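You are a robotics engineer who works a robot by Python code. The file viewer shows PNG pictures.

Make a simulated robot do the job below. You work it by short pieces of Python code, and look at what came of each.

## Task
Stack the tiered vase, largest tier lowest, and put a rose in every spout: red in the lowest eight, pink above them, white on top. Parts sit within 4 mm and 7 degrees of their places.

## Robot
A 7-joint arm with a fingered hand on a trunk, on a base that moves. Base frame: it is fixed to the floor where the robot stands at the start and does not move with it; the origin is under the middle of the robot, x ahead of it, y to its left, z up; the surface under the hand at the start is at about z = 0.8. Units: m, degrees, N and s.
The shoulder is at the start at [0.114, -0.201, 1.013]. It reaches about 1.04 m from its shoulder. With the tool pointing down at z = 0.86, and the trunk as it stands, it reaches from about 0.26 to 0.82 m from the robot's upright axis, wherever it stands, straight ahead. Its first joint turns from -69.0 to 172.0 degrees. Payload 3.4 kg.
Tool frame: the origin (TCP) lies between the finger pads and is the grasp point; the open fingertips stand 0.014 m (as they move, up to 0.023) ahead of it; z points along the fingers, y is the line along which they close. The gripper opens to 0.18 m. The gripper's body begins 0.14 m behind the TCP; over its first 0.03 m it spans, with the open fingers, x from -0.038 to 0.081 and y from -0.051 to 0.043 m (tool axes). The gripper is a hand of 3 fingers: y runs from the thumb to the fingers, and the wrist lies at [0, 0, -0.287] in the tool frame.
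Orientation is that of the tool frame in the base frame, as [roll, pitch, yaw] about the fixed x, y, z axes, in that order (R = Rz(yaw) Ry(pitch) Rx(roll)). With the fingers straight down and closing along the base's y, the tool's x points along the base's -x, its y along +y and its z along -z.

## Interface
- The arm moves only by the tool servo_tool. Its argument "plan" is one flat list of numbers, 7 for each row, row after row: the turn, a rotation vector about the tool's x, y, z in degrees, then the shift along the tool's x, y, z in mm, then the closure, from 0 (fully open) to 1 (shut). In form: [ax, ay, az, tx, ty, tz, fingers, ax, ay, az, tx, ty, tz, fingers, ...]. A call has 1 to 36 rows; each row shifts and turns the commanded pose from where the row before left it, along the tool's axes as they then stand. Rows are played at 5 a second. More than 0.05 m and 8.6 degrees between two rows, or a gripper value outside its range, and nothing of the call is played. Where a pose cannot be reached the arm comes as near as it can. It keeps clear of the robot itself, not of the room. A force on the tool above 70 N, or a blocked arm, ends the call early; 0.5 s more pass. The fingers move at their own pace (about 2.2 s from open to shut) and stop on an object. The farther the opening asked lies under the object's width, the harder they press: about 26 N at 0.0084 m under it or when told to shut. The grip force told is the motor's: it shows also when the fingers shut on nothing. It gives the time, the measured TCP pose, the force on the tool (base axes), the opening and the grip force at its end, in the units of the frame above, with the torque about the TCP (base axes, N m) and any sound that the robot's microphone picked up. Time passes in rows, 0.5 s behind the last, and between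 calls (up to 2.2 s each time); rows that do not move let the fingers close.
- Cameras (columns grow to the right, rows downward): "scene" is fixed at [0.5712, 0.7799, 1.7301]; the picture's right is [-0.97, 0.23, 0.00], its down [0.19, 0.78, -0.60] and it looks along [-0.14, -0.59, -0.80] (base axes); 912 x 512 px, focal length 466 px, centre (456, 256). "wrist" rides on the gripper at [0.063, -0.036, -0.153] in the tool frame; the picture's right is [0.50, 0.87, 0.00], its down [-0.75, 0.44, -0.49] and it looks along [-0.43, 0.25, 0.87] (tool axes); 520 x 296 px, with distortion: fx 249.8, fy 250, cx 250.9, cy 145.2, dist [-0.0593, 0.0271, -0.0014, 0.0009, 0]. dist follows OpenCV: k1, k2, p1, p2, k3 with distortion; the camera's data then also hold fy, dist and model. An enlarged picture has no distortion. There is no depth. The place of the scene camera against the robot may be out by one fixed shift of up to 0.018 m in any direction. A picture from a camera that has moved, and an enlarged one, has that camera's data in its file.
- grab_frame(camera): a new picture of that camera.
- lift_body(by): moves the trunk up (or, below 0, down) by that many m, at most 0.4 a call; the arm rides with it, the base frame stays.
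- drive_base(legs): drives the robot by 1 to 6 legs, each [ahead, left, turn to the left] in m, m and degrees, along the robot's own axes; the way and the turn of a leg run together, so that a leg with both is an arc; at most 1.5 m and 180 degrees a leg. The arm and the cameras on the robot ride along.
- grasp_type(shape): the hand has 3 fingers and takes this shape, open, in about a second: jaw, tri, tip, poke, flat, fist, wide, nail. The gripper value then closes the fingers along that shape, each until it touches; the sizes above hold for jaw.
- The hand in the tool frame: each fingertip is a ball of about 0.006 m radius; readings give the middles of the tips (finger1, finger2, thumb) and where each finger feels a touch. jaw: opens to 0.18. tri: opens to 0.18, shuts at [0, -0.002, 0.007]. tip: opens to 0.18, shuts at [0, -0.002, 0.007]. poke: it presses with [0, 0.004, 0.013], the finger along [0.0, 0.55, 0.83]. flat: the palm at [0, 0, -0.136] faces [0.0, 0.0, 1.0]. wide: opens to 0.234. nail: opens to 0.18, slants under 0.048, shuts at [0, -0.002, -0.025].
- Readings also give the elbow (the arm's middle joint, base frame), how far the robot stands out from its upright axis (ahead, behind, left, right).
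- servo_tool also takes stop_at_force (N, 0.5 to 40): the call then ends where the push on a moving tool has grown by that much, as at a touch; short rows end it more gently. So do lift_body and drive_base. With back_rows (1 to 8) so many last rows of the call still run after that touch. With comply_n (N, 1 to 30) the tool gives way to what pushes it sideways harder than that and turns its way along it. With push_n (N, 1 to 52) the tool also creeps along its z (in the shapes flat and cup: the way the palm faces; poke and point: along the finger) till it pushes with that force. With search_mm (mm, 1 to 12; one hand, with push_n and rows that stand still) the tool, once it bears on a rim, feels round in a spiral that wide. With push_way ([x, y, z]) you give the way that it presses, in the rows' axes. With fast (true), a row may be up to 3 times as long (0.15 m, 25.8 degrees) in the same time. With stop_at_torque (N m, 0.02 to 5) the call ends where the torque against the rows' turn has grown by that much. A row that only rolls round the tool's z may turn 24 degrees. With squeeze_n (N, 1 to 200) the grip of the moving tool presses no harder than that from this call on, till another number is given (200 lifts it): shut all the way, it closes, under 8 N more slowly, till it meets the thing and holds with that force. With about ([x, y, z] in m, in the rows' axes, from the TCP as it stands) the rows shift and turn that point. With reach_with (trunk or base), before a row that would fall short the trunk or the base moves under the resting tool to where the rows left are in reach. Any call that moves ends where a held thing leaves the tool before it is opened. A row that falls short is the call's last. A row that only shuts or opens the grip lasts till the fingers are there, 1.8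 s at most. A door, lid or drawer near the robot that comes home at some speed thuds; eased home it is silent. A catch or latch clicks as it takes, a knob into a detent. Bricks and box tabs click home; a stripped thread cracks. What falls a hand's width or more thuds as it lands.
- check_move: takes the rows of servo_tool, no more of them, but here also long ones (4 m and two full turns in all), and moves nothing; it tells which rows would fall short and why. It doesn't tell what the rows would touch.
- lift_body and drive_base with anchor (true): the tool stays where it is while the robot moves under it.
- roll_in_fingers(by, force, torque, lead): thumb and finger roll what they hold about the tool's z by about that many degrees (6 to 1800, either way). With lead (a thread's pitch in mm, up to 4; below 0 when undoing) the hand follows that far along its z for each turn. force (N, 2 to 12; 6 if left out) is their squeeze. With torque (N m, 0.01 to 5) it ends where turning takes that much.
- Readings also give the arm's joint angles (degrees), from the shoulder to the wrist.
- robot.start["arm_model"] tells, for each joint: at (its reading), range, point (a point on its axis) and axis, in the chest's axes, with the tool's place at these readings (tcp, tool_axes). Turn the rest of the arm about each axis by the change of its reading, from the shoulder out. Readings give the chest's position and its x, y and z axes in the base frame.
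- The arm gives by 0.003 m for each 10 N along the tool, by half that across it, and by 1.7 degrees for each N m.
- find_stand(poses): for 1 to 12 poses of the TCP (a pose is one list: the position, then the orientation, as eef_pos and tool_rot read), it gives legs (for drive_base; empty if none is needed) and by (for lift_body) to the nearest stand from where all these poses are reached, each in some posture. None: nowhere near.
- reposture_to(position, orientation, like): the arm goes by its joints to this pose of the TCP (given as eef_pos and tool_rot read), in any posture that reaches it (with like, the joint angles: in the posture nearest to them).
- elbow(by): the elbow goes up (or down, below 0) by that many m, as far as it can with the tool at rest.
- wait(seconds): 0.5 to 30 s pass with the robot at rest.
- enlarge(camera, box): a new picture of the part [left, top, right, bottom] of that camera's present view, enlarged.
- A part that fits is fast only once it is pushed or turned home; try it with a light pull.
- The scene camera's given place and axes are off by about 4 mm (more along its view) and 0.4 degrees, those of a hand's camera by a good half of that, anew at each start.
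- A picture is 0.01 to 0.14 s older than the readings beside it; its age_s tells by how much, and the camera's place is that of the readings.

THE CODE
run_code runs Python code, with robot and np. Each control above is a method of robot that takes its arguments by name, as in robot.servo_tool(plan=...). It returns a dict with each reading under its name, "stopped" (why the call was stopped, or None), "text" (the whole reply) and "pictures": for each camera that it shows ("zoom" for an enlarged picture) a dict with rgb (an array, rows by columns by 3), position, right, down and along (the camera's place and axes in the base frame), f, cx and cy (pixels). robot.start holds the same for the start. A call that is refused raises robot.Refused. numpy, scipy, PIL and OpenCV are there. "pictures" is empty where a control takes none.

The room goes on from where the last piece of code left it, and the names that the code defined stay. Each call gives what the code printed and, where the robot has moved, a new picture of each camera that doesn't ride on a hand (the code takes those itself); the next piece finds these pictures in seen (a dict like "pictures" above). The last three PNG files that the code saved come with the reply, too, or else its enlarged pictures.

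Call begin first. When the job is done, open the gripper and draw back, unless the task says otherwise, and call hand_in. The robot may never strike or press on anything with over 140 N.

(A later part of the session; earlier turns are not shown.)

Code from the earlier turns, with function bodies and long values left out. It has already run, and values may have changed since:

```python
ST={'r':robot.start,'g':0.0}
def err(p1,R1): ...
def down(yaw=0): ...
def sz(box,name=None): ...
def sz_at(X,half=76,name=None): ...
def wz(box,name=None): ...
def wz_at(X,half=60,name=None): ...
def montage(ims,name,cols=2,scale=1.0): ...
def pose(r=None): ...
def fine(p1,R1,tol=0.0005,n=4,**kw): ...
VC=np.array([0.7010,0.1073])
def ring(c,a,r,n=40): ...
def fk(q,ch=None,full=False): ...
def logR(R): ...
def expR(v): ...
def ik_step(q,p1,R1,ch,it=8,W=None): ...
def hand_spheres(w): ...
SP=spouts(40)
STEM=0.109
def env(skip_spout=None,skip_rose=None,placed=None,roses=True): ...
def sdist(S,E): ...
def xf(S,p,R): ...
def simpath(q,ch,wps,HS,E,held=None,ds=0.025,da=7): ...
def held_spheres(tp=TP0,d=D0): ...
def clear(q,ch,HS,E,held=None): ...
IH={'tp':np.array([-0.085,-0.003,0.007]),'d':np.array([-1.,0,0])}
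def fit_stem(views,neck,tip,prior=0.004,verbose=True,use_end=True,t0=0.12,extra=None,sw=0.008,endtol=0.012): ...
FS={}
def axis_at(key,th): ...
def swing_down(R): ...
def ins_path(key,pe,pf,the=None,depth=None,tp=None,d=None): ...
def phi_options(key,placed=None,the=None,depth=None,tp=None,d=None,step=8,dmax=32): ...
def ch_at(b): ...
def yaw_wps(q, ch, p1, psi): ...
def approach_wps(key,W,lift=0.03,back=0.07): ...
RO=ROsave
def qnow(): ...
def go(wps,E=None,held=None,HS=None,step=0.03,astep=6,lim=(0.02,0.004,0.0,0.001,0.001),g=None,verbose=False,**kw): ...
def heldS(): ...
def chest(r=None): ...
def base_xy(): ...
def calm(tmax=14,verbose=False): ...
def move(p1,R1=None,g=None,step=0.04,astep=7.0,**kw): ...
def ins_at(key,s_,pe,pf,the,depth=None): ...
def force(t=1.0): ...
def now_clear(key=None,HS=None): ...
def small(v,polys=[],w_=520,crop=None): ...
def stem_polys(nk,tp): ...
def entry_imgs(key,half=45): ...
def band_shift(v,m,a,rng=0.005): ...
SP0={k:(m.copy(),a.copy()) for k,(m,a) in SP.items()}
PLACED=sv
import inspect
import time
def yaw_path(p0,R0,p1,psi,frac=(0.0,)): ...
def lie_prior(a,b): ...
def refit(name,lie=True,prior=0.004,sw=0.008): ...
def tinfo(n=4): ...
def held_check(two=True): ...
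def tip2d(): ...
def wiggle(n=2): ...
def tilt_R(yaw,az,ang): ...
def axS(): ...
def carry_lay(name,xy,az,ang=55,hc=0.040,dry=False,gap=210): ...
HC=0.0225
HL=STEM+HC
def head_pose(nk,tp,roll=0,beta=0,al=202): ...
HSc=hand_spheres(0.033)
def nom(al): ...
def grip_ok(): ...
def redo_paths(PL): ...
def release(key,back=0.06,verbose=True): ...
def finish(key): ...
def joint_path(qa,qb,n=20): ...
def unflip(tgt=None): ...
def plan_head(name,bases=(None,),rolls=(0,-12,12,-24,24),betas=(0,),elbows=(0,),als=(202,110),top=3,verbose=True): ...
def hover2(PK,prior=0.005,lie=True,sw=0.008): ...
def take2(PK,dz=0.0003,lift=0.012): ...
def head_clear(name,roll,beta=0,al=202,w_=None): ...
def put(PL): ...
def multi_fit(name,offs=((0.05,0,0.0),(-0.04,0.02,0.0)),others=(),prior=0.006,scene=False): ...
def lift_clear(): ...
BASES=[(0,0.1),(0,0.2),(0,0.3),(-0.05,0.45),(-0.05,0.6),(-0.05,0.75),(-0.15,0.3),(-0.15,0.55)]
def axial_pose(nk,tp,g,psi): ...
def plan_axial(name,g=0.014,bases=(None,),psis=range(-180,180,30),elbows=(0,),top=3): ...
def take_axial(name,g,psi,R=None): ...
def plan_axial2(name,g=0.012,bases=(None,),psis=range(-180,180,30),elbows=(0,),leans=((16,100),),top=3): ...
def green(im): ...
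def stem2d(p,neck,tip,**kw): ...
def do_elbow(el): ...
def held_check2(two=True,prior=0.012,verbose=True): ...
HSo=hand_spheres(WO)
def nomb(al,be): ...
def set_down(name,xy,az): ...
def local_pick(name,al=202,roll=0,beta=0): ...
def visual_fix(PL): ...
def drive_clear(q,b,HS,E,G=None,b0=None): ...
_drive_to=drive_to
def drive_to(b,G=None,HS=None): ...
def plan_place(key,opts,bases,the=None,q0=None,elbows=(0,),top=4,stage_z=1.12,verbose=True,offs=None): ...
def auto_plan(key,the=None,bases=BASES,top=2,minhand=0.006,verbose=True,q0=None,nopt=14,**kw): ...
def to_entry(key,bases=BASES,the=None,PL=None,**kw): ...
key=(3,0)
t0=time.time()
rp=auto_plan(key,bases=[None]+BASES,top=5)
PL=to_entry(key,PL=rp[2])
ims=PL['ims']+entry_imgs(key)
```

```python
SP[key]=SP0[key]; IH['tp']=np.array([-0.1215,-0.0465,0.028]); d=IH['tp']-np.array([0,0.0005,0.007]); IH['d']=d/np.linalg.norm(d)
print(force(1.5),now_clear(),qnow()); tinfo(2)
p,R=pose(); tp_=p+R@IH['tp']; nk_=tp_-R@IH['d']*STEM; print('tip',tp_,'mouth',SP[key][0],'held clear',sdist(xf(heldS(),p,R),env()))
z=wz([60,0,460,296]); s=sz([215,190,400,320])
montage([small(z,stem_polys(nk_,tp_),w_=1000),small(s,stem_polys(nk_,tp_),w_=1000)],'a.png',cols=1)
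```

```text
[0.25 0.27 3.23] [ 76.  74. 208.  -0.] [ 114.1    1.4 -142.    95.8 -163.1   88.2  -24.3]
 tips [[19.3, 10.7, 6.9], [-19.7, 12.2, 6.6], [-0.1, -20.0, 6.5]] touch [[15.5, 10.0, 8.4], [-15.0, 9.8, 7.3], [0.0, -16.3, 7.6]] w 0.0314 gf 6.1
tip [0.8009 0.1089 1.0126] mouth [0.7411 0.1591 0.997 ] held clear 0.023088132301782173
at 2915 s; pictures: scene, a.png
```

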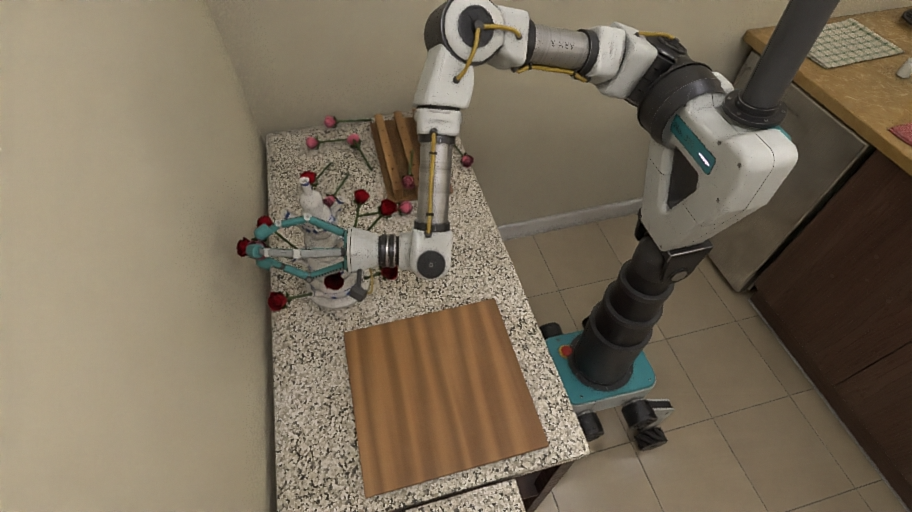

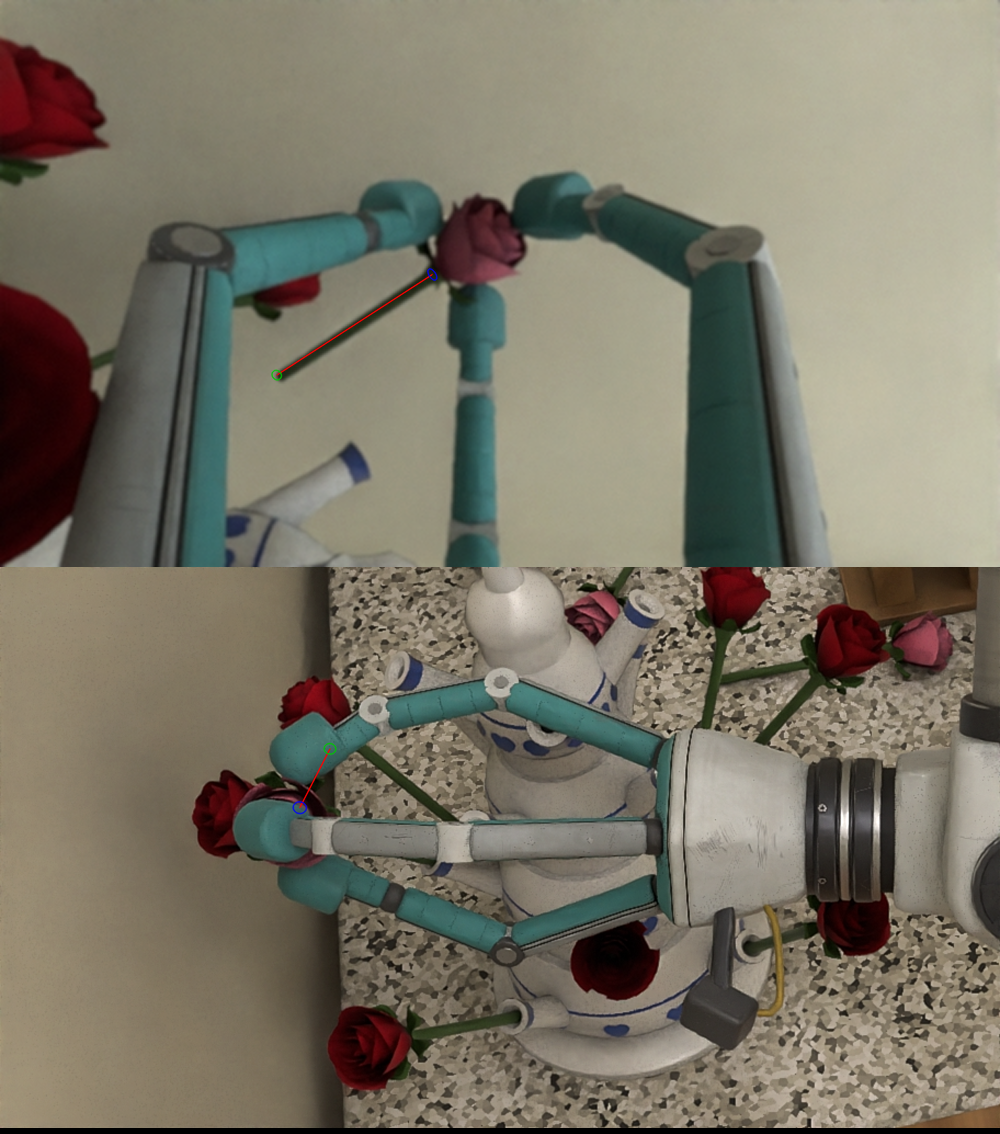

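```python
p,R=pose(); H=xf(HSc,p,R); E=env(); D=np.linalg.norm(H[:,None,:3]-E[None,:,:3],axis=2)-H[:,None,3]-E[None,:,3]; i,j=np.unravel_index(D.argmin(),D.shape); print(H[i],E[j],SP[(4,1)][0])
r=move(p+[0,0.002,0.012],R,step=0.003); calm(); print(force(1.5),now_clear())
r=move(p+[-0.005,0.015,0.04],R,step=0.006); calm(); print(force(1.5),now_clear(),qnow())
```

```text
[0.6864 0.2481 1.0335 0.009 ] [0.6826 0.2507 1.0041 0.021 ] [0.6939 0.1628 1.0612]
[ 0.32 -0.13 -0.2 ] [ 83.  73. 218.  10.]
[-0.01 -0.02  0.14] [115.  79. 247.  37.] [ 118.6    1.2 -139.7   97.9 -160.1   88.   -26.8]
at 2929 s; pictures: scene
```

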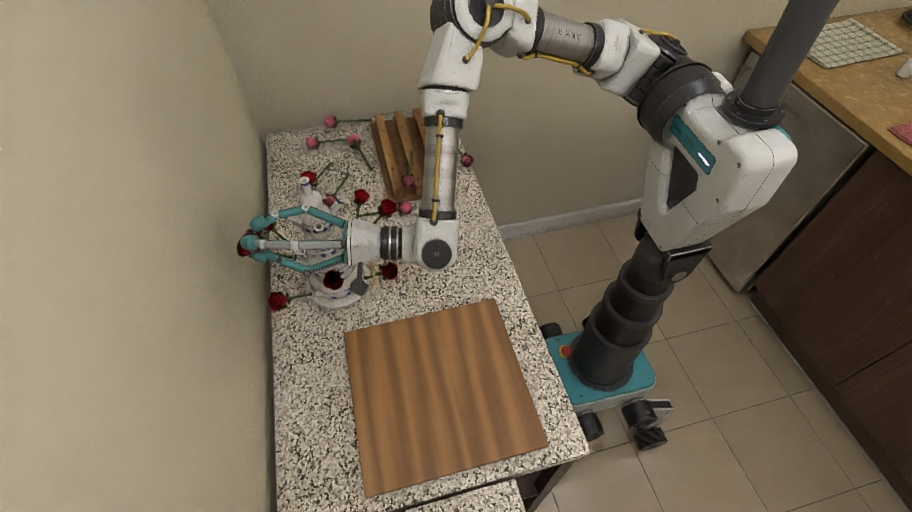

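```python
def held_check2(two=True,prior=0.012,verbose=True,maxch=0.016):
    p,R=pose(); tp0=p+R@IH['tp']; nk0=tp0-R@IH['d']*STEM; V=[wz_at(nk0*0.55+tp0*0.45,130),sz_at((nk0+tp0)/2)]
    def ex(a,b):
        a=R.T@(a-p); b=R.T@(b-p); g=a-(b-a)/STEM*HC; return (g-IH['g'])/0.0012
    def good(nk_,tp_): return FS['n']>0 and FS['cost']<9 and np.linalg.norm(tp_-tp0)<maxch and np.linalg.norm(ex(nk_,tp_))*0.0012<0.006
    n1,t1=fit_stem(V[:1],nk0,tp0,prior=prior,t0=0.2,extra=ex,sw=0.012,verbose=False); g1=good(n1,t1); f1=dict(FS); g2=False
    if two:
        n2,t2=fit_stem(V,*((n1,t1) if g1 else (nk0,tp0)),prior=prior,t0=0.2,extra=ex,sw=0.007,verbose=False)
        g2=good(n2,t2) and FS['n']==2 and (not g1 or np.linalg.norm(t2-t1)<0.007)
    if g2: nk_,tp_=n2,t2
    elif g1: nk_,tp_=n1,t1; FS.update(f1)
    else:
        montage([small(v,stem_polys(nk0,tp0)+stem_polys(n1,t1)) for v in V],'a.png'); raise RuntimeError('stem in hand not confirmed %s'%f1)
    old=IH['tp'].copy(); IH['tp']=R.T@(tp_-p); IH['d']=R.T@(tp_-nk_)/STEM
    if verbose: print(' in hand tip',(IH['tp']*1000).round(1),'d',IH['d'].round(3),'centre',((IH['tp']-IH['d']*HL)*1000).round(1),'change',((IH['tp']-old)*1000).round(1),FS['n'],FS['ends'],round(FS['cost'],1))
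    return [small(v,stem_polys(nk_,tp_)) for v in V]
def visual_fix(PL):
    key=PL['key']; old=(IH['tp'].copy(),IH['d'].copy()); held_check2(prior=0.003,maxch=0.008); w_=0.6 if FS['n']==2 else 0.35
    IH['tp']=old[0]*(1-w_)+IH['tp']*w_; d=old[1]*(1-w_)+IH['d']*w_; IH['d']=d/np.linalg.norm(d)
    p,R=pose(); m,a=SP[key]; tp_=p+R@IH['tp']
    z=wz_at((m+tp_)/2,45); bs=band_shift(z,m,a)
    if bs and bs[1]>0.6 and np.linalg.norm(bs[2])<0.0035:
        dm=bs[0]*0.7; dm=dm-a*(dm@a); SP[key]=(m+dm,a)
    print(' mouth shift',None if not bs else ((bs[2]*1000).round(1),round(bs[1],2)))
    p1,R1=ins_at(key,0.005,PL['pe'],PL['pf'],PL['the']); e,an=err(p1,R1)
    if np.linalg.norm(e)>9 or np.linalg.norm(an)>4: raise RuntimeError('correction too large')
    go([(p1,R1)],env(key),heldS(),step=0.002,astep=1); calm()
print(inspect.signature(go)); held_check2(); redo_paths(PL)
pa,Ra=PL['A'][0]; go([(pa+[-0.05,0.06,0.06],Ra)],env(),heldS(),step=0.02,astep=4); calm()
def vase_check(name='a.png',box=(225,150,425,325)):
    s=sz(list(box)); pol=[ring(*SP0[k],0.0093) for k in SP0]
    for k in PLACED:
        m,a=SP0[k]; a2=a if k==(5,0) else axis_at(k,43.5); tip=m-a*0.017-a2*0.015; pol.append(np.array([m,tip+a2*STEM]))
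    montage([small(s,pol,w_=1400)],name,cols=1)
vase_check(box=(235,165,405,315))
```

```text
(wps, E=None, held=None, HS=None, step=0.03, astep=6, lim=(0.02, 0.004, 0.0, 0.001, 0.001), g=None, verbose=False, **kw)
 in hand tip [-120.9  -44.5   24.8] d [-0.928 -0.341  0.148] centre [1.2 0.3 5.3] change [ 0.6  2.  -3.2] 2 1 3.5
at 2934 s; pictures: scene, a.png
```

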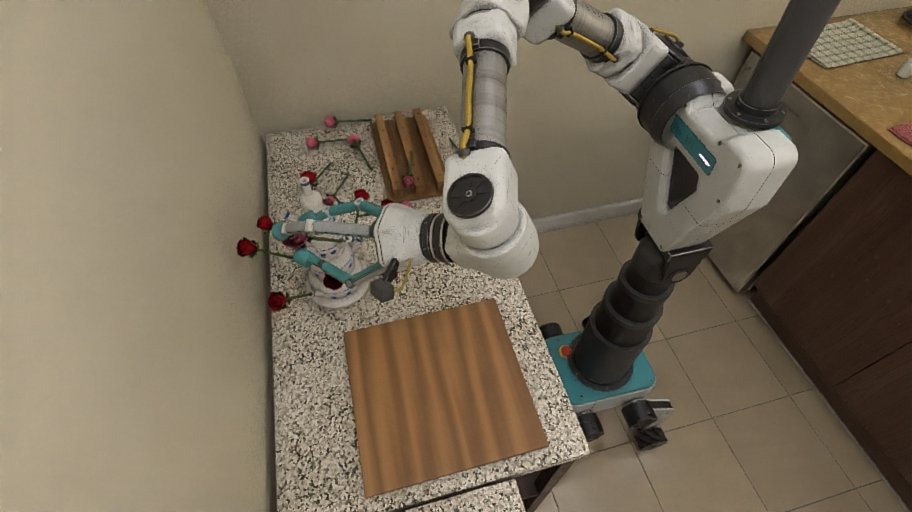

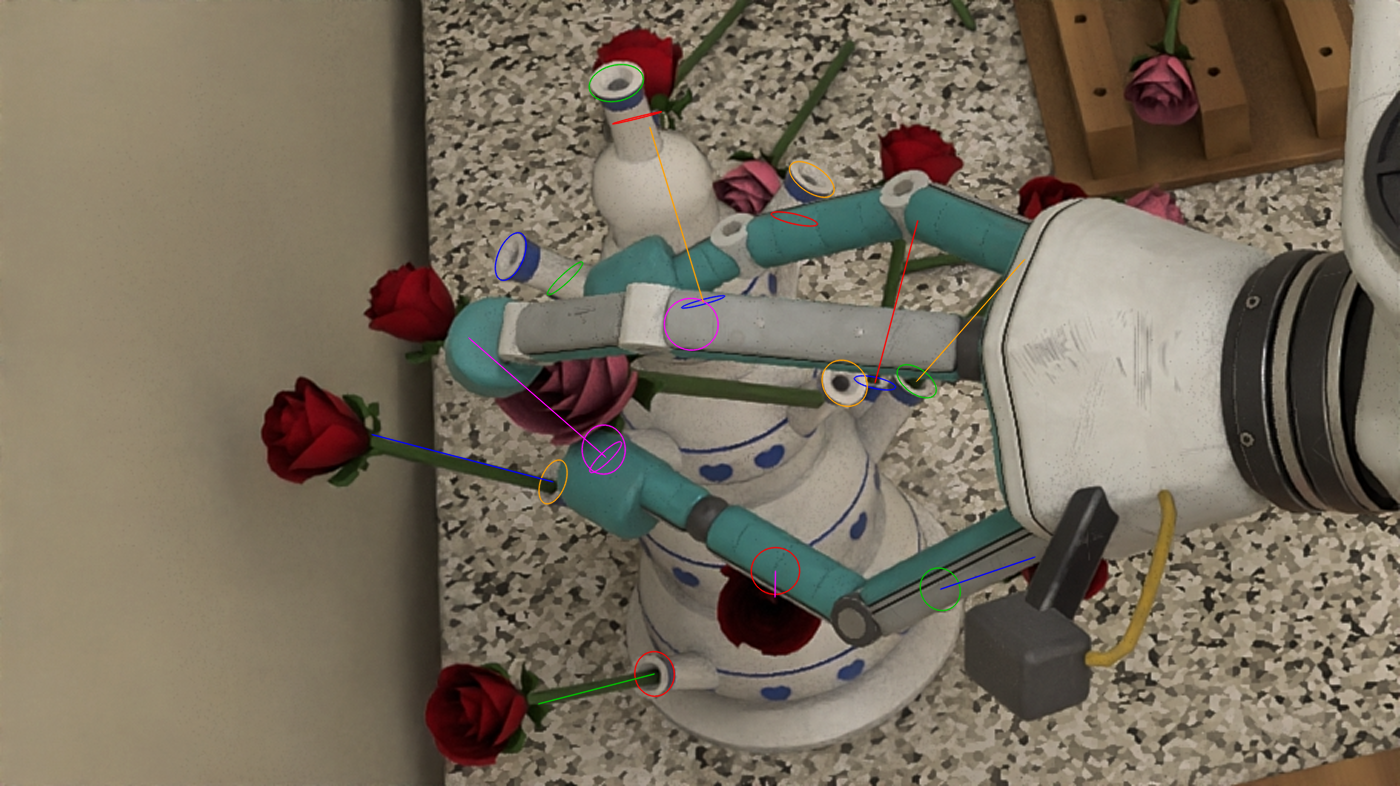

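```python
def approach(PL):
    key=PL['key']; E=env(key)
    go(PL['A'][:-1],E,heldS(),step=0.03,astep=6); calm(); grip_ok(); held_check2(); redo_paths(PL)
    go(PL['A'][1:],E,heldS(),step=0.012); calm(); ims=held_check2(prior=0.004,maxch=0.01); redo_paths(PL)
    go(PL['W'][:1],E,heldS(),step=0.005); calm(); fine(*PL['W'][0]); calm()
    print(' clear',now_clear(key),'q',qnow()); PL['ims']=ims; return PL
def to_entry(key,bases=BASES,the=None,PL=None,**kw):
    PL=PL or auto_plan(key,the=the,bases=bases,top=1,**kw)[0]; E=env(key)
    go(PL['Y'],E,heldS()); drive_to(PL['b']); grip_ok(); return approach(PL)
approach(PL); visual_fix(PL); ims=PL['ims']+entry_imgs(key); montage(ims,'a.png')
```

```text
tips [[19.2, 10.7, 6.3], [-18.6, 11.1, 7.3], [0.0, -20.8, 7.4]] touch [[14.9, 10.0, 7.8], [-15.2, 9.2, 7.0], [-1.0, -16.5, 7.4]] w 0.0318 gf 4.1
 in hand tip [-121.7  -46.6   28.7] d [-0.92  -0.355  0.163] centre [-0.6  0.1  7.2] change [-0.8 -2.1  3.8] 2 2 1.1
 in hand tip [-121.7  -45.2   28.1] d [-0.925 -0.343  0.163] centre [-0.1 -0.   6.7] change [-0.1  1.4 -0.5] 1 1 0.2
 clear [179.  61. 263.  68.] q [ 114.4    2.9 -122.    77.2 -131.6   84.7  -38.9]
 in hand tip [-122.2  -43.9   27.6] d [-0.928 -0.336  0.16 ] centre [-0.1  0.3  6.6] change [-0.5  1.2 -0.6] 1 1 0.2
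 mouth shift (array([-1.4,  0.3]), 0.65)
at 2961 s; pictures: scene, a.png
```

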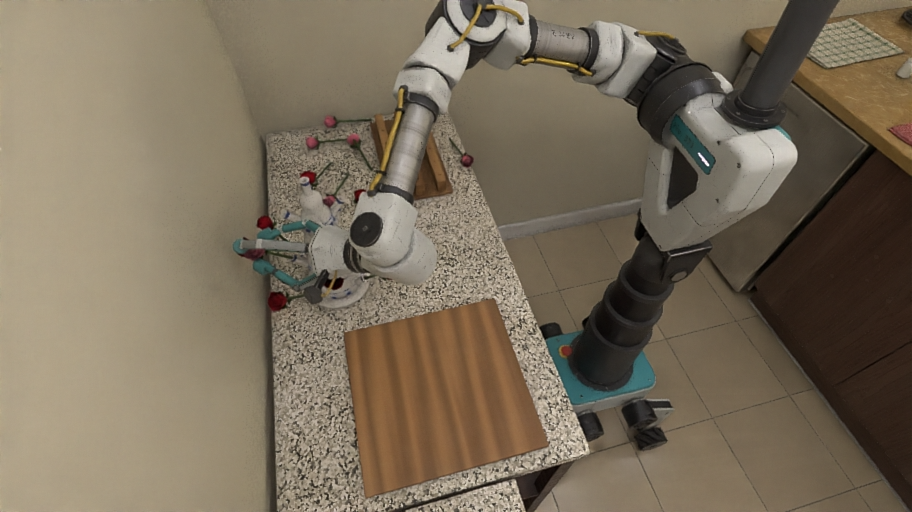

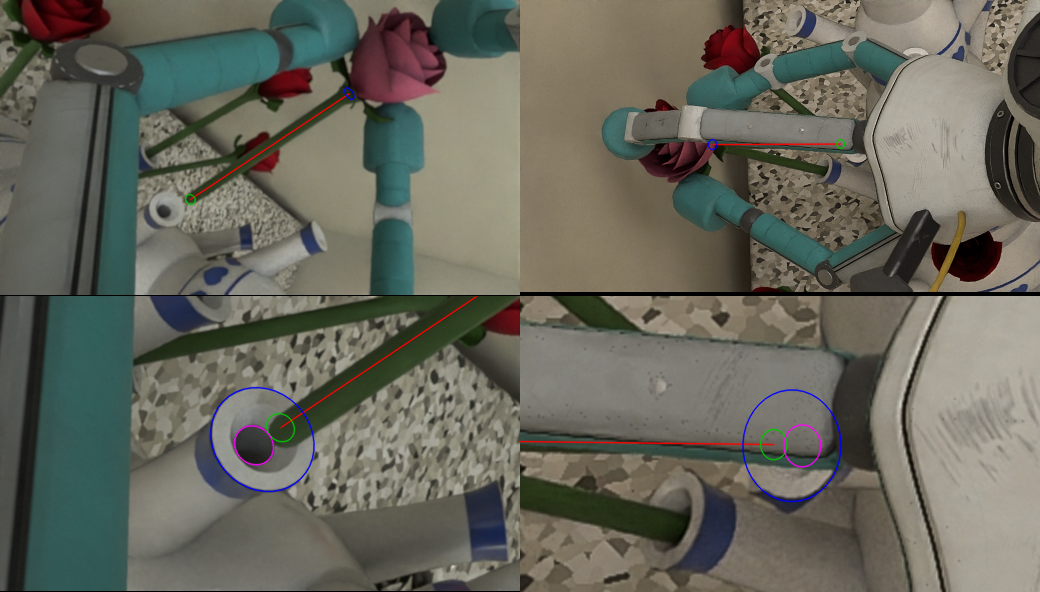

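```python
def retreat(stage=None,verbose=False):
    p,R=pose(); h=-R[:,2]; b=base_xy(); E=env(); HS=hand_spheres(0.033); q,_=ik_step(qnow(),p,R,chest()); best_=None
    out=np.r_[p[:2]-VC,0]; out/=np.linalg.norm(out)+1e-9; x0=0.38+0.5*b[0]
    for back in (0.04,0.09,0.15):
      for up in (0,0.05):
       for o in (0,0.03):
        for S in ([stage] if stage is not None else [[x0,b[1]-0.25,1.10],[x0,b[1]-0.05,1.10],[x0+0.03,b[1]-0.15,1.17]]):
          for dpsi in (0,-40,40):
            W=[(p+h*back+[0,0,up]+out*o,R),(np.array(S,float),down(swing_down(R)+dpsi))]
            r=simpath(q,chest(),W,HS,E,None,ds=0.03,da=8)
            if r['ok']:
                c=r['c']; sc=min(c[0]-0.02,c[1],c[2],c[3],r['jm']*0.003)+0.2*min(r['C'][4:,3].min(),0.06)+0.0001*min(r['jm'],25)-0.00001*abs(dpsi)-0.00002*abs(r['q'][6])
                if best_ is None or sc>best_[0]: best_=(sc,W,c,r['jm'])
    print(' retreat c',(best_[2]*1000).round(0),'jm %.0f'%best_[3])
    go(best_[1],E,HS=HS,verbose=verbose,lim=(0.02,0.004,0,0.004,0))
put(PL); calm(); vase_check('b.png',box=(225,165,405,320))
```

```text
bottom at 32.8 axial 2.10 lateral 0.41 clear [158.  77. 231.  29.]
 placed: views 1 off axis 3.0 deg tilt 43.0
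 retreat c [ 239.  133.  270.   57. 1000.] jm 19
 calm after 14.4
at 3014 s; pictures: scene, a.png, b.png
```

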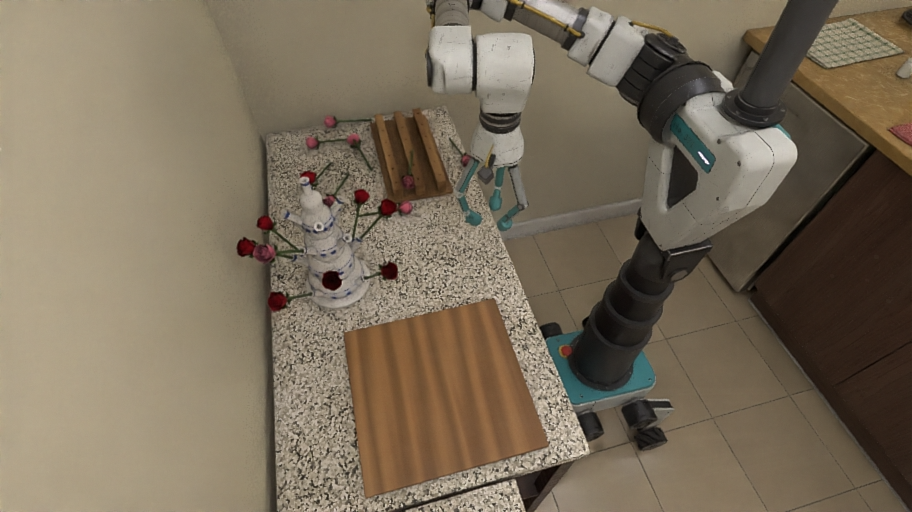

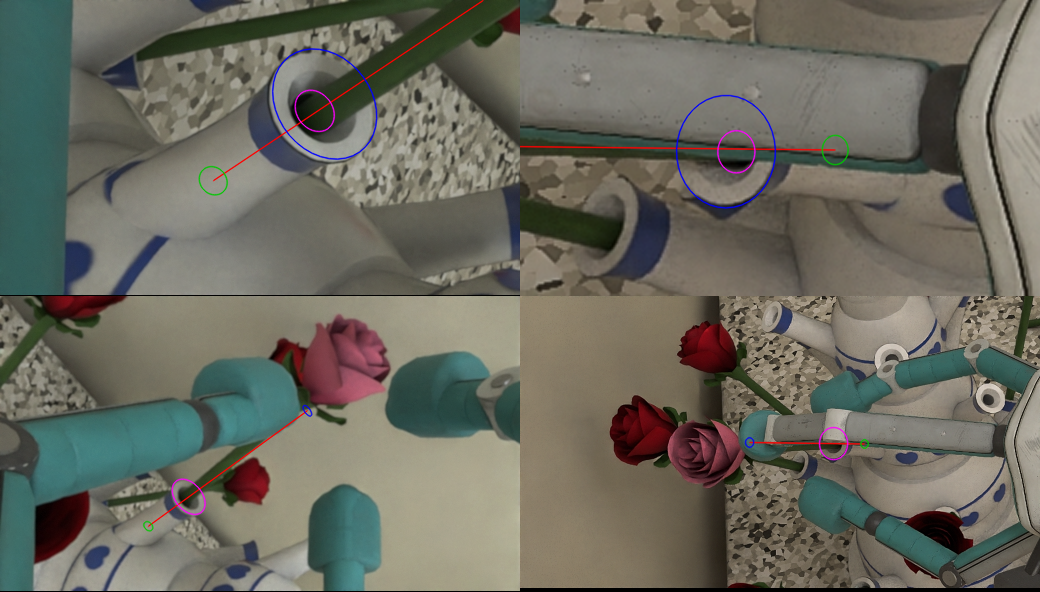

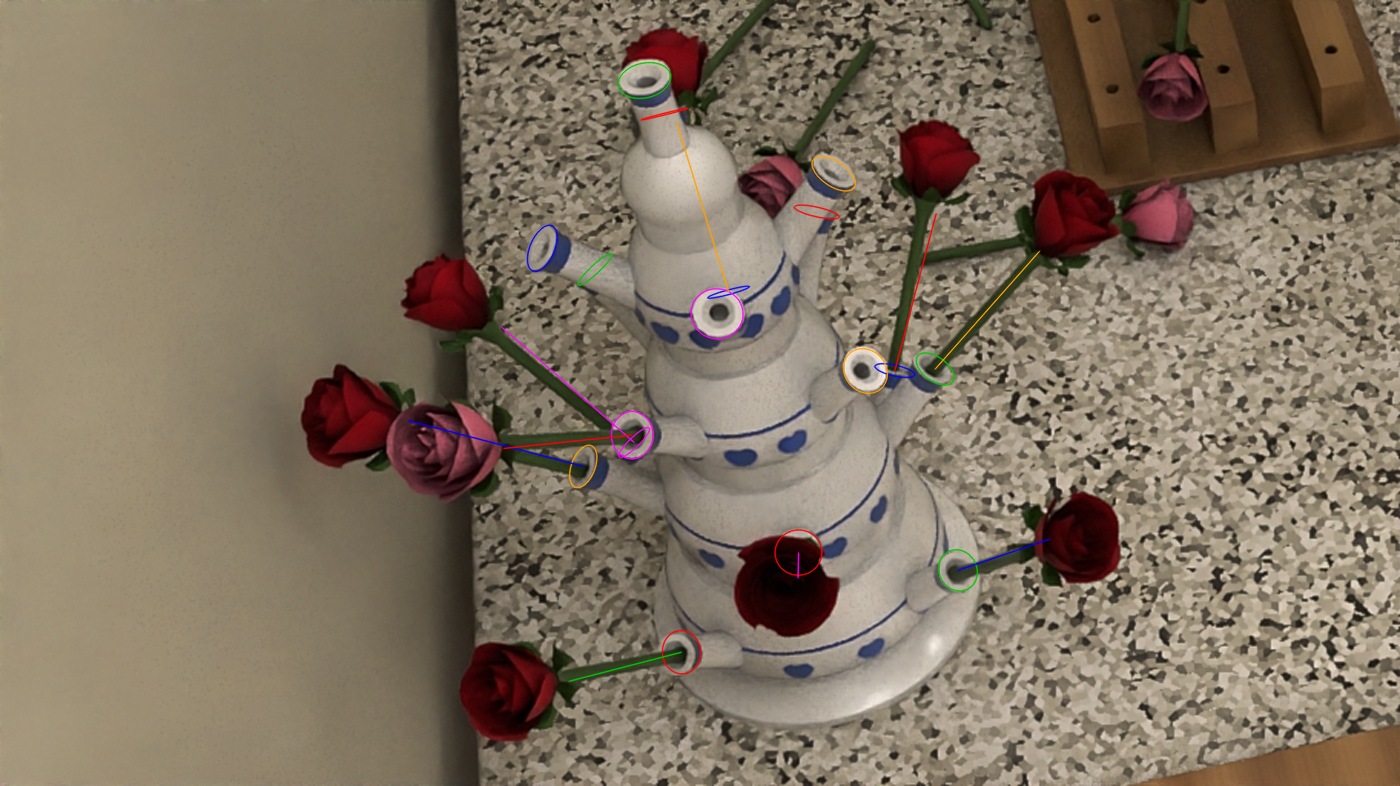

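```python
def choose(res,want=-8):
    for r in res: r['s2']=r['sc']-0.004*(r['al']<150)+0.0002*abs(r['beta'])-0.00025*abs(r['beta']-want)-0.006*(r['q'][1]>82)
    res.sort(key=lambda r:-r['s2'])
    for r in res[:3]: print(r['name'],'s2 %.0f'%(r['s2']*1000),'al',r['al'],'roll',r['roll'],'beta',r['beta'],'base',r['b'].round(2),'c',(r['c'][:4]*1000).round(0),'jm %.0f'%r['jm'],'q',r['q'].round(0))
    return res[0]
PK=choose(plan_head('Pc',bases=(None,(0,0.1),(0,0.2)),rolls=(0,-10,10,18,-18),betas=(0,-8,8),als=(202,108),top=0))
```

```text
Pc s2 16 al 202 roll 0 beta -8 base [0.  0.1] c [ 69. 131.   9.  12.] jm 12 q [  84.   29.  -98.   44.  -88.   78. -160.]
Pc s2 15 al 202 roll -10 beta -8 base [0.  0.2] c [ 63. 145.   5.  14.] jm 15 q [  85.   42.  -99.   56.  -95.   70. -157.]
Pc s2 15 al 202 roll -10 beta -8 base [0.  0.1] c [ 63. 145.   5.  14.] jm 22 q [  86.   34. -100.   59.  -97.   72. -146.]
at 3014 s; pictures: none, as the robot has not moved
```

```python
def fetch(PK,lie=True,dz=0.0,others=()):
    name=PK['name']; ims=hover2(PK,lie=lie)
    for n_ in others: refit(n_)
    ims=refit(name,lie=lie); hc=head_clear(name,PK['roll'],PK['beta'],PK['al']); print(hc,now_clear(HS=HSo))
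    if FS['n']<1 or FS['ends']<1 or FS['cost']>5 or min(hc.values())<0: montage(ims,'a.png'); raise RuntimeError('look first')
    ims+=take2(PK,dz=dz); montage(ims,'a.png')
fetch(PK)
```

```text
base [0.0032, 0.1014, -0.5] None
stem neck [ 0.6916 -0.1657  0.8153] tip [ 0.642 -0.262  0.803] az -117.3 el -6.5 views [(40, 5.2, True), (21, 4.8, True)] cost 0.2 moved [0.2 0.9 0.2]
stem neck [ 0.6916 -0.1659  0.8153] tip [ 0.6419 -0.2621  0.803 ] az -117.3 el -6.5 views [(40, 5.3, True), (21, 4.8, True)] cost 0.2 moved [-0.1 -0.1  0. ]
{'wall': 130, 'table': 10, 'vase': 12} [104. 131.  66.  25.]
 tips [[18.8, 11.1, 6.7], [-19.2, 11.6, 7.2], [0.0, -20.2, 7.5]] touch [[14.7, 8.8, 7.9], [-16.0, 10.0, 7.2], [-1.0, -17.1, 6.4]] w 0.0325 gf 6.1
 tips [[18.8, 11.1, 6.5], [-19.5, 10.9, 6.7], [0.0, -20.2, 7.5]] touch [[14.3, 9.8, 7.2], [-16.6, 10.0, 8.0], [-1.5, -17.0, 7.2]] w 0.0326 gf 6.1
 in hand tip [-121.3  -47.1   25.3] d [-0.919 -0.367  0.145] centre [-0.4  1.1  6.2] change [-0.2  1.7  0.1] 2 1 1.0
at 3068 s; pictures: scene, a.png
```

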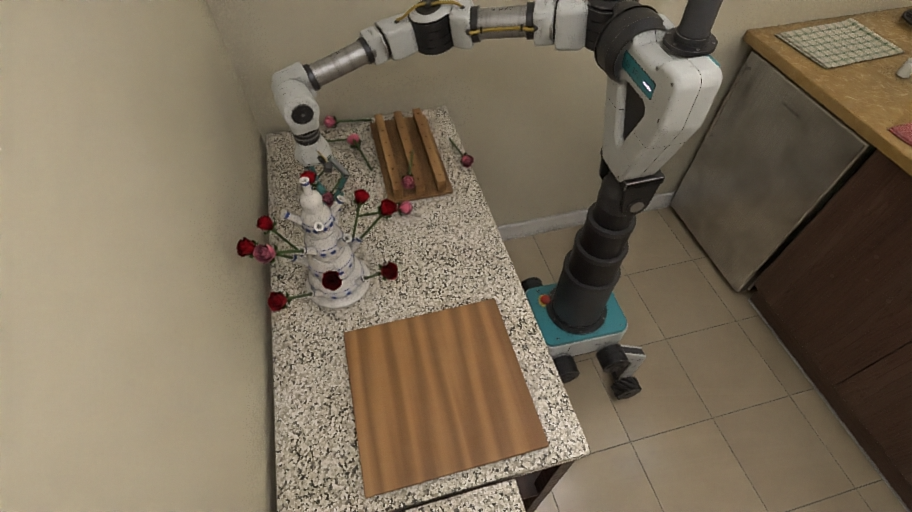

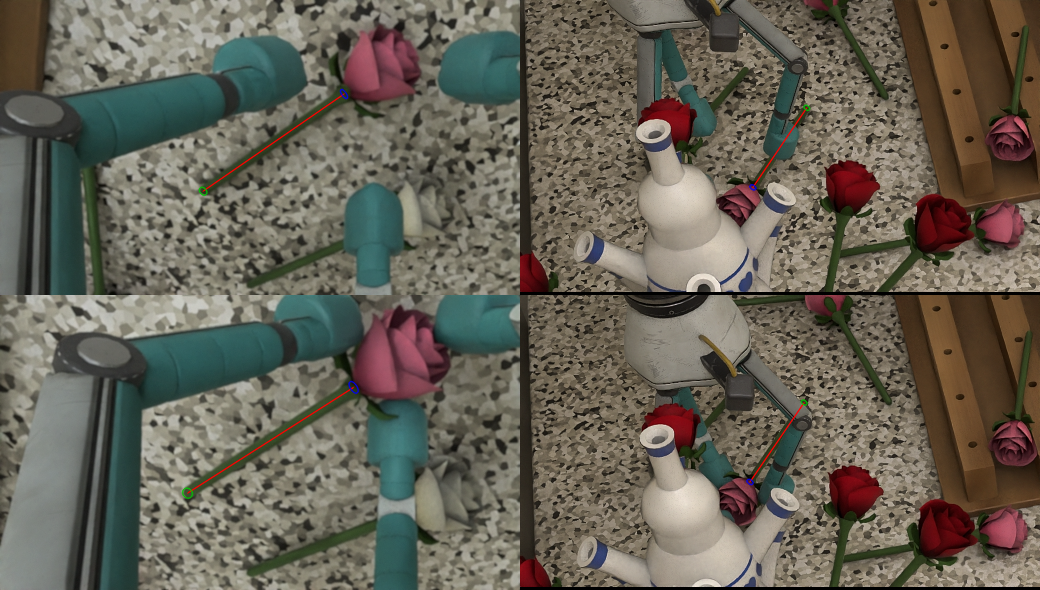

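```python
def lift_clear():
    p,R=pose(); E=env(); best_=None; q,_=ik_step(qnow(),p,R,chest()); b=base_xy(); G=heldS(); x0=0.40+0.5*b[0]
    out=np.r_[p[:2]-VC,0]; near=np.linalg.norm(out)<0.33; out/=np.linalg.norm(out)
    for up in (0.06,0.11,0.17):
      for hb,o in (((0,0),(0.04,0),(0,0.06)) if near else ((0,0),(0.04,0))):
        for S in ([x0+0.03,b[1]-0.25,1.07],[x0,b[1]-0.1,1.07]):
          for dpsi in (0,-70,70):
            W=[(p+[0,0,up]-R[:,2]*hb+out*o,R),(np.array(S),down(swing_down(R)+dpsi))]
            if o: W=[(p+[0,0,0.035],R)]+W
            r=simpath(q,chest(),W,HSc,E,G)
            if r['ok']:
                c=r['C'][1:].min(0); sc=min(c[0]-0.02,c[1:].min(),r['jm']*0.003)+0.3*min(r['C'][4:,1:].min(),0.05)+0.0001*min(r['jm'],25)-0.00001*abs(r['q'][6])-0.002*up
                if best_ is None or sc>best_[0]: best_=(sc,W,c,r['jm'])
    print(' lift c',(best_[2]*1000).round(0),'jm %.0f'%best_[3]); go(best_[1],E,G,lim=(0.02,0.003,-0.002,-0.003,-0.006),step=0.03,astep=6)
RO.pop('Pc'); lift_clear(); key=(3,3); rp=auto_plan(key,bases=[None]+BASES,top=5)
```

```text
lift c [101. 129.  71.  26.  60.] jm 13
(3, 3) sc 25 phi -88 -88 base [0.  0.1] via None of (0.36, -0.05) c [ 44.  31. 216.  21.  33.] far 44 jm 19 q [  53.   46.  -51.   73.  -40.   39. -152.]
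(3, 3) sc 25 phi -88 -88 base [0.  0.1] via None of (0.36, -0.05) c [ 43.  31. 216.  21.  33.] far 43 jm 19 q [  53.   45.  -51.   72.  -40.   39. -152.]
(3, 3) sc 25 phi -88 -88 base [0.  0.2] via None of (0.36, -0.05) c [125.  31. 216.  21.  33.] far 46 jm 12 q [  55.   51.  -53.   64.  -30.   49. -160.]
(3, 3) sc 24 phi -64 -64 base [0.  0.1] via None of (0.36, -0.05) c [ 60.  31. 240.  19.  19.] far 56 jm 19 q [ 80.  55. -77.  91. -92.  26. -79.]
(3, 3) sc 24 phi -64 -64 base [0.  0.1] via None of (0.36, -0.05) c [ 60.  31. 240.  19.  19.] far 57 jm 19 q [ 80.  54. -77.  90. -92.  26. -79.]
at 3075 s; pictures: scene
```

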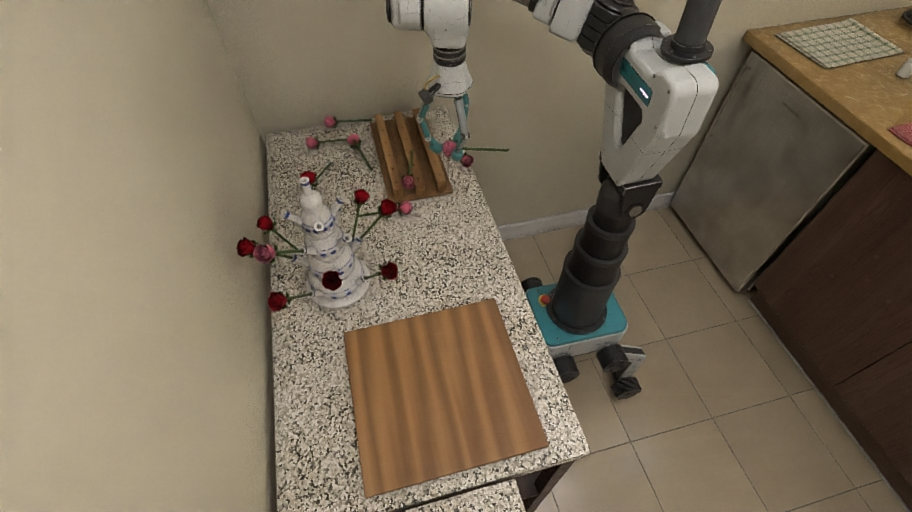

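```python
def pick_plan(rp,cmin=0.09,jm=12):
    r=([x for x in rp if x['c'][0]>cmin and x['jm']>jm] or rp)[0]
    print('use phi',r['pe'],'base',r['b'].round(2),'via',r['via'],'c',(r['c']*1000).round(0),'far %.0f'%(r['far']*1000),'jm %.0f'%r['jm'],'q',r['q'].round(0)); return r
PL=to_entry(key,PL=pick_plan(rp)); visual_fix(PL); ims=PL['ims']+entry_imgs(key); montage(ims,'a.png')
```

```text
use phi -64 base [0.  0.2] via None c [134.  31. 240.  19.  19.] far 47 jm 19 q [  73.   62.  -72.   86.  -69.   28. -106.]
 calm after 14.4
 base [-0.0049, 0.1917, -0.1] None
 tips [[18.6, 10.3, 6.9], [-18.9, 12.2, 7.5], [0.2, -19.5, 7.0]] touch [[15.0, 9.7, 7.8], [-14.4, 10.0, 7.8], [-0.4, -15.8, 8.2]] w 0.0316 gf 5.8
 tips [[18.8, 11.2, 6.0], [-19.0, 11.3, 7.0], [0.2, -21.0, 6.0]] touch [[15.2, 9.2, 7.2], [-15.2, 9.8, 7.5], [-0.2, -17.2, 8.0]] w 0.032 gf 6.3
 in hand tip [-121.6  -46.3   29.4] d [-0.921 -0.351  0.17 ] centre [-0.5 -0.2  7.1] change [-0.4  0.8  4.1] 2 2 0.3
 in hand tip [-121.8  -45.3   26.8] d [-0.926 -0.344  0.154] centre [0.  0.  6.6] change [-0.2  1.1 -2.7] 2 2 0.7
 clear [176.  36. 268.  54.] q [  73.9   51.8  -68.1   74.1  -71.6   32.3 -106.2]
 in hand tip [-121.6  -44.3   28.3] d [-0.926 -0.339  0.167] centre [0.2 0.3 6.4] change [0.2 1.  1.6] 2 1 0.2
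 mouth shift (array([1. , 1.2]), 0.67)
at 3130 s; pictures: scene, a.png
```

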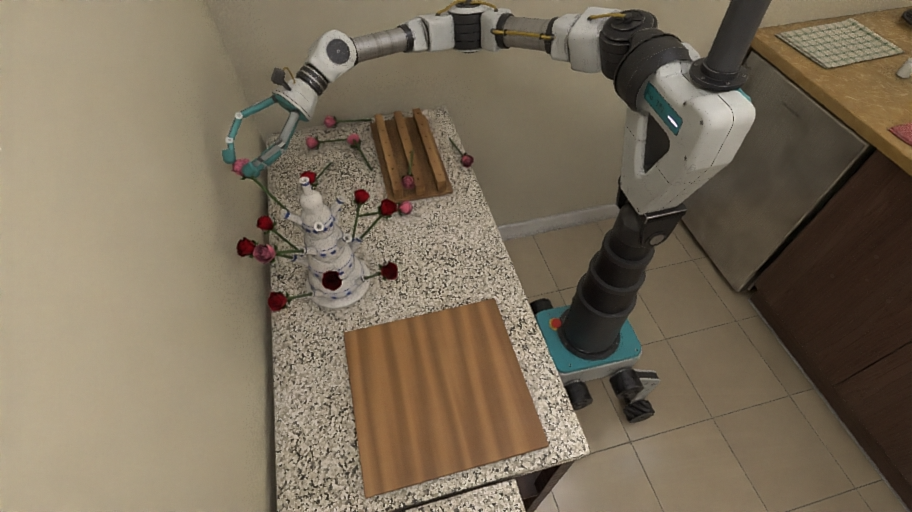

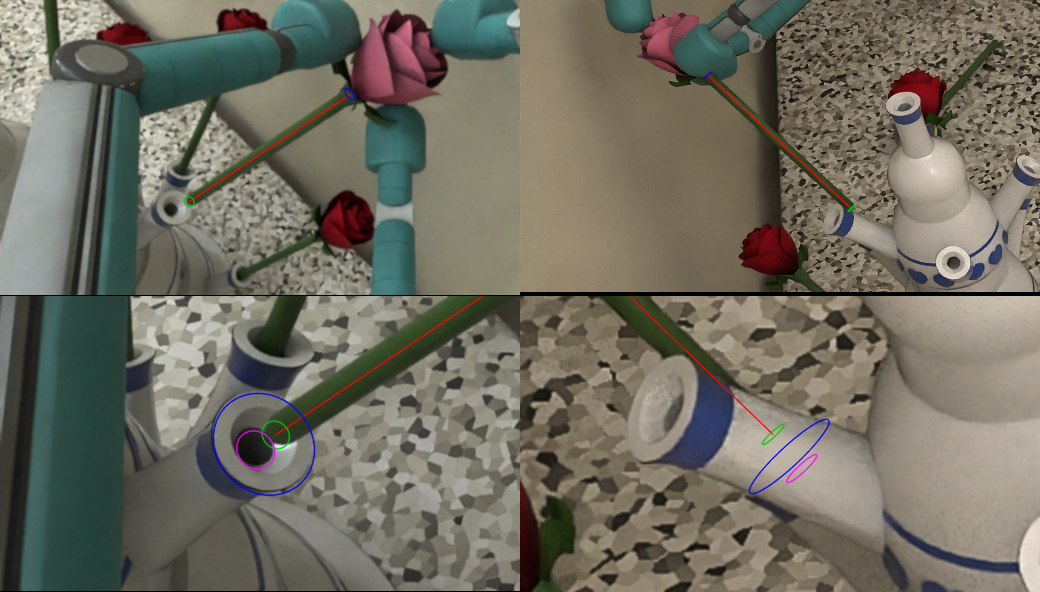

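```python
if put(PL):
    PK=choose(plan_head('Pa',bases=(None,(0,0.3),(-0.1,0.3)),rolls=(0,-10,10,18,-18),betas=(0,-8),als=(202,108),top=0))
```

```text
bottom at 32.8 axial 2.73 lateral 0.11 clear [162.  56. 239.  18.]
 placed: views 2 off axis 3.4 deg tilt 42.9
 retreat c [ 115.  108.  284.   54. 1000.] jm 16
Pa s2 16 al 202 roll 10 beta -8 base [-0.    0.19] c [ 84. 323.   4.  15.] jm 22 q [  91.   51. -108.   96. -100.   78.  120.]
Pa s2 15 al 202 roll 10 beta -8 base [0.  0.3] c [ 83. 323.   4.  15.] jm 19 q [  90.   63. -105.   94. -101.   77.  106.]
Pa s2 15 al 202 roll 10 beta -8 base [-0.1  0.3] c [ 83. 323.   4.  15.] jm 21 q [  88.   51. -103.   72.  -97.   77.   96.]
at 3166 s; pictures: scene, a.png
```

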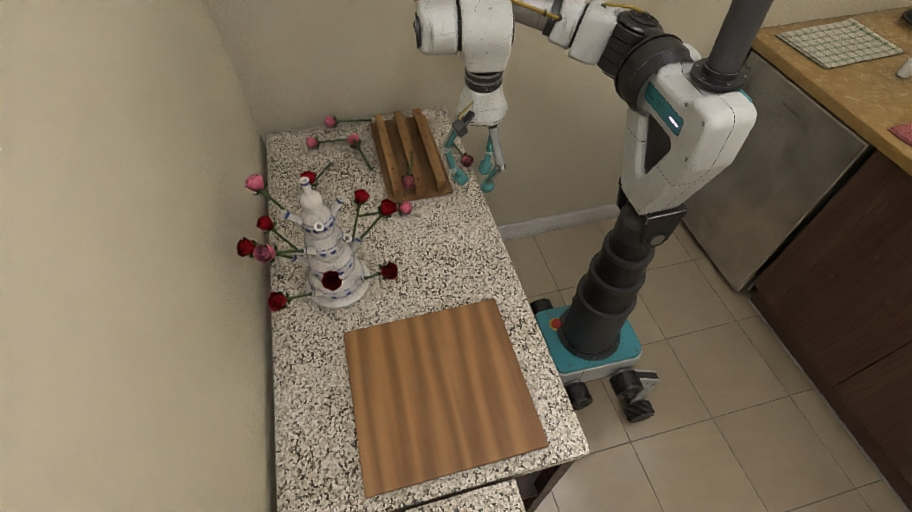

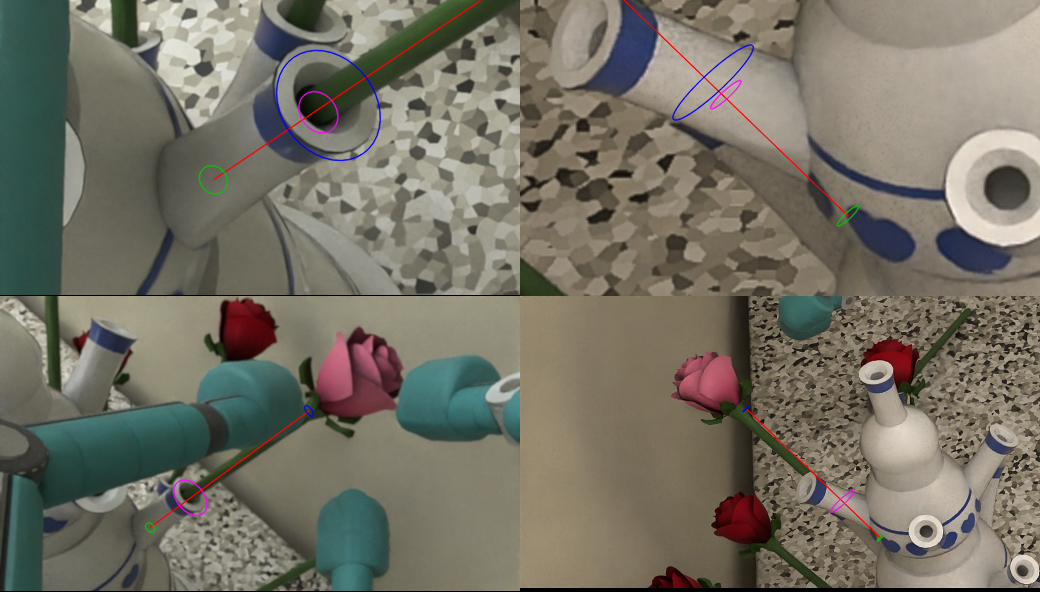

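```python
IHs=dict(IH); key=(4,0)
for be in (-8,0,8):
    IH['tp'],IH['d']=nomb(200,be); o=phi_options(key,dmax=0); print(be,' '.join('%d:%d'%(x[2],x[0]*1000) for x in sorted(o,key=lambda x:x[2]) if x[0]>0.001))
    auto_plan(key,bases=[None,(0,0.3),(-0.05,0.45),(0,0.1),(-0.15,0.3)],top=2)
IH.update(IHs)
```

```text
-8 -48:3 -40:7 -32:8 -24:9 -16:9 -8:9 0:10 8:10 16:10 24:11 32:11 40:12 48:12 56:10
(4, 0) sc 8 phi 40 40 base [-0.    0.19] via None of (0.36, -0.05) c [116.   5. 313.  43.   7.] far 43 jm 7 q [ 113.   -4. -106.   46. -117.   94.  -51.]
(4, 0) sc 8 phi 40 40 base [-0.    0.19] via None of (0.36, -0.25) c [116.   5. 279.  43.   7.] far 31 jm 4 q [ 110.   -3.  -99.   46. -123.   97.  -53.]
0 -56:5 -48:9 -40:10 -32:10 -24:11 -16:11 -8:11 0:12 8:12 16:13 24:13 32:13 40:14 48:14 56:14 64:10
(4, 0) sc 10 phi 48 48 base [-0.    0.19] via None of (0.36, -0.05) c [126.   7. 312.  30.   7.] far 57 jm 5 q [ 111.  -10. -112.   46. -122.   96.  -45.]
(4, 0) sc 10 phi 40 40 base [-0.    0.19] via None of (0.36, -0.05) c [138.   7. 313.  31.   7.] far 41 jm 8 q [ 113.   -1. -107.   59. -123.   94.  -43.]
8 -56:1 -48:11 -40:12 -32:12 -24:13 -16:13 -8:14 0:14 8:15 16:15 24:15 32:16 40:16 48:16 56:10 64:7 72:5
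(4, 0) sc 13 phi 40 40 base [-0.    0.19] via None of (0.36, -0.05) c [162.   9. 312.  20.   7.] far 52 jm 9 q [ 113.    2. -109.   69. -130.   94.  -36.]
(4, 0) sc 13 phi 48 48 base [-0.    0.19] via None of (0.36, -0.05) c [147.   9. 309.  20.   7.] far 56 jm 7 q [ 112.   -7. -114.   57. -128.   97.  -37.]
at 3166 s; pictures: none, as the robot has not moved
```

```python
PK=choose(plan_head('Pa',bases=(None,(0,0.3)),rolls=(0,5,10,-5),betas=(0,),als=(202,),top=0),want=0)
fetch(PK)
```

```text
Pa s2 14 al 202 roll 10 beta 0 base [-0.    0.19] c [ 76. 291.   3.  10.] jm 20 q [  90.   48. -108.   87.  -93.   83.  114.]
Pa s2 13 al 202 roll 10 beta 0 base [0.  0.3] c [ 76. 291.   3.  10.] jm 18 q [  89.   59. -105.   85.  -95.   83.  101.]
Pa s2 11 al 202 roll 5 beta 0 base [-0.    0.19] c [ 98. 294.  -1.  10.] jm 21 q [  89.   51. -106.   87.  -90.   80.  110.]
stem neck [ 0.5299 -0.0802  0.8151] tip [ 0.6377 -0.0911  0.8025] az -5.7 el -6.6 views [(40, 5.1, True), (22, 4.7, True)] cost 2.6 moved [ 0.7 -0.5 -0.5]
stem neck [ 0.5301 -0.0803  0.8151] tip [ 0.6378 -0.0911  0.8025] az -5.7 el -6.6 views [(40, 4.9, True), (23, 4.7, True)] cost 2.2 moved [0.2 0.  0. ]
{'wall': 292, 'table': 2, 'vase': 10} [111. 294.  34.  10.]
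 tips [[19.1, 10.8, 7.0], [-19.0, 9.6, 7.0], [-0.1, -20.6, 7.3]] touch [[14.8, 9.0, 6.7], [-15.4, 9.1, 7.2], [-1.3, -17.0, 6.8]] w 0.0309 gf 6.2
 tips [[18.8, 11.6, 6.8], [-18.7, 11.4, 6.7], [-0.1, -20.6, 7.3]] touch [[15.2, 9.2, 7.2], [-15.2, 9.0, 6.6], [-1.1, -16.6, 8.2]] w 0.0301 gf 5.8
 in hand tip [-123.5  -48.     8.1] d [-0.929 -0.37   0.007] centre [-1.4  0.6  7.2] change [-0.6  0.7  0.8] 2 2 1.6
at 3212 s; pictures: scene, a.png
```

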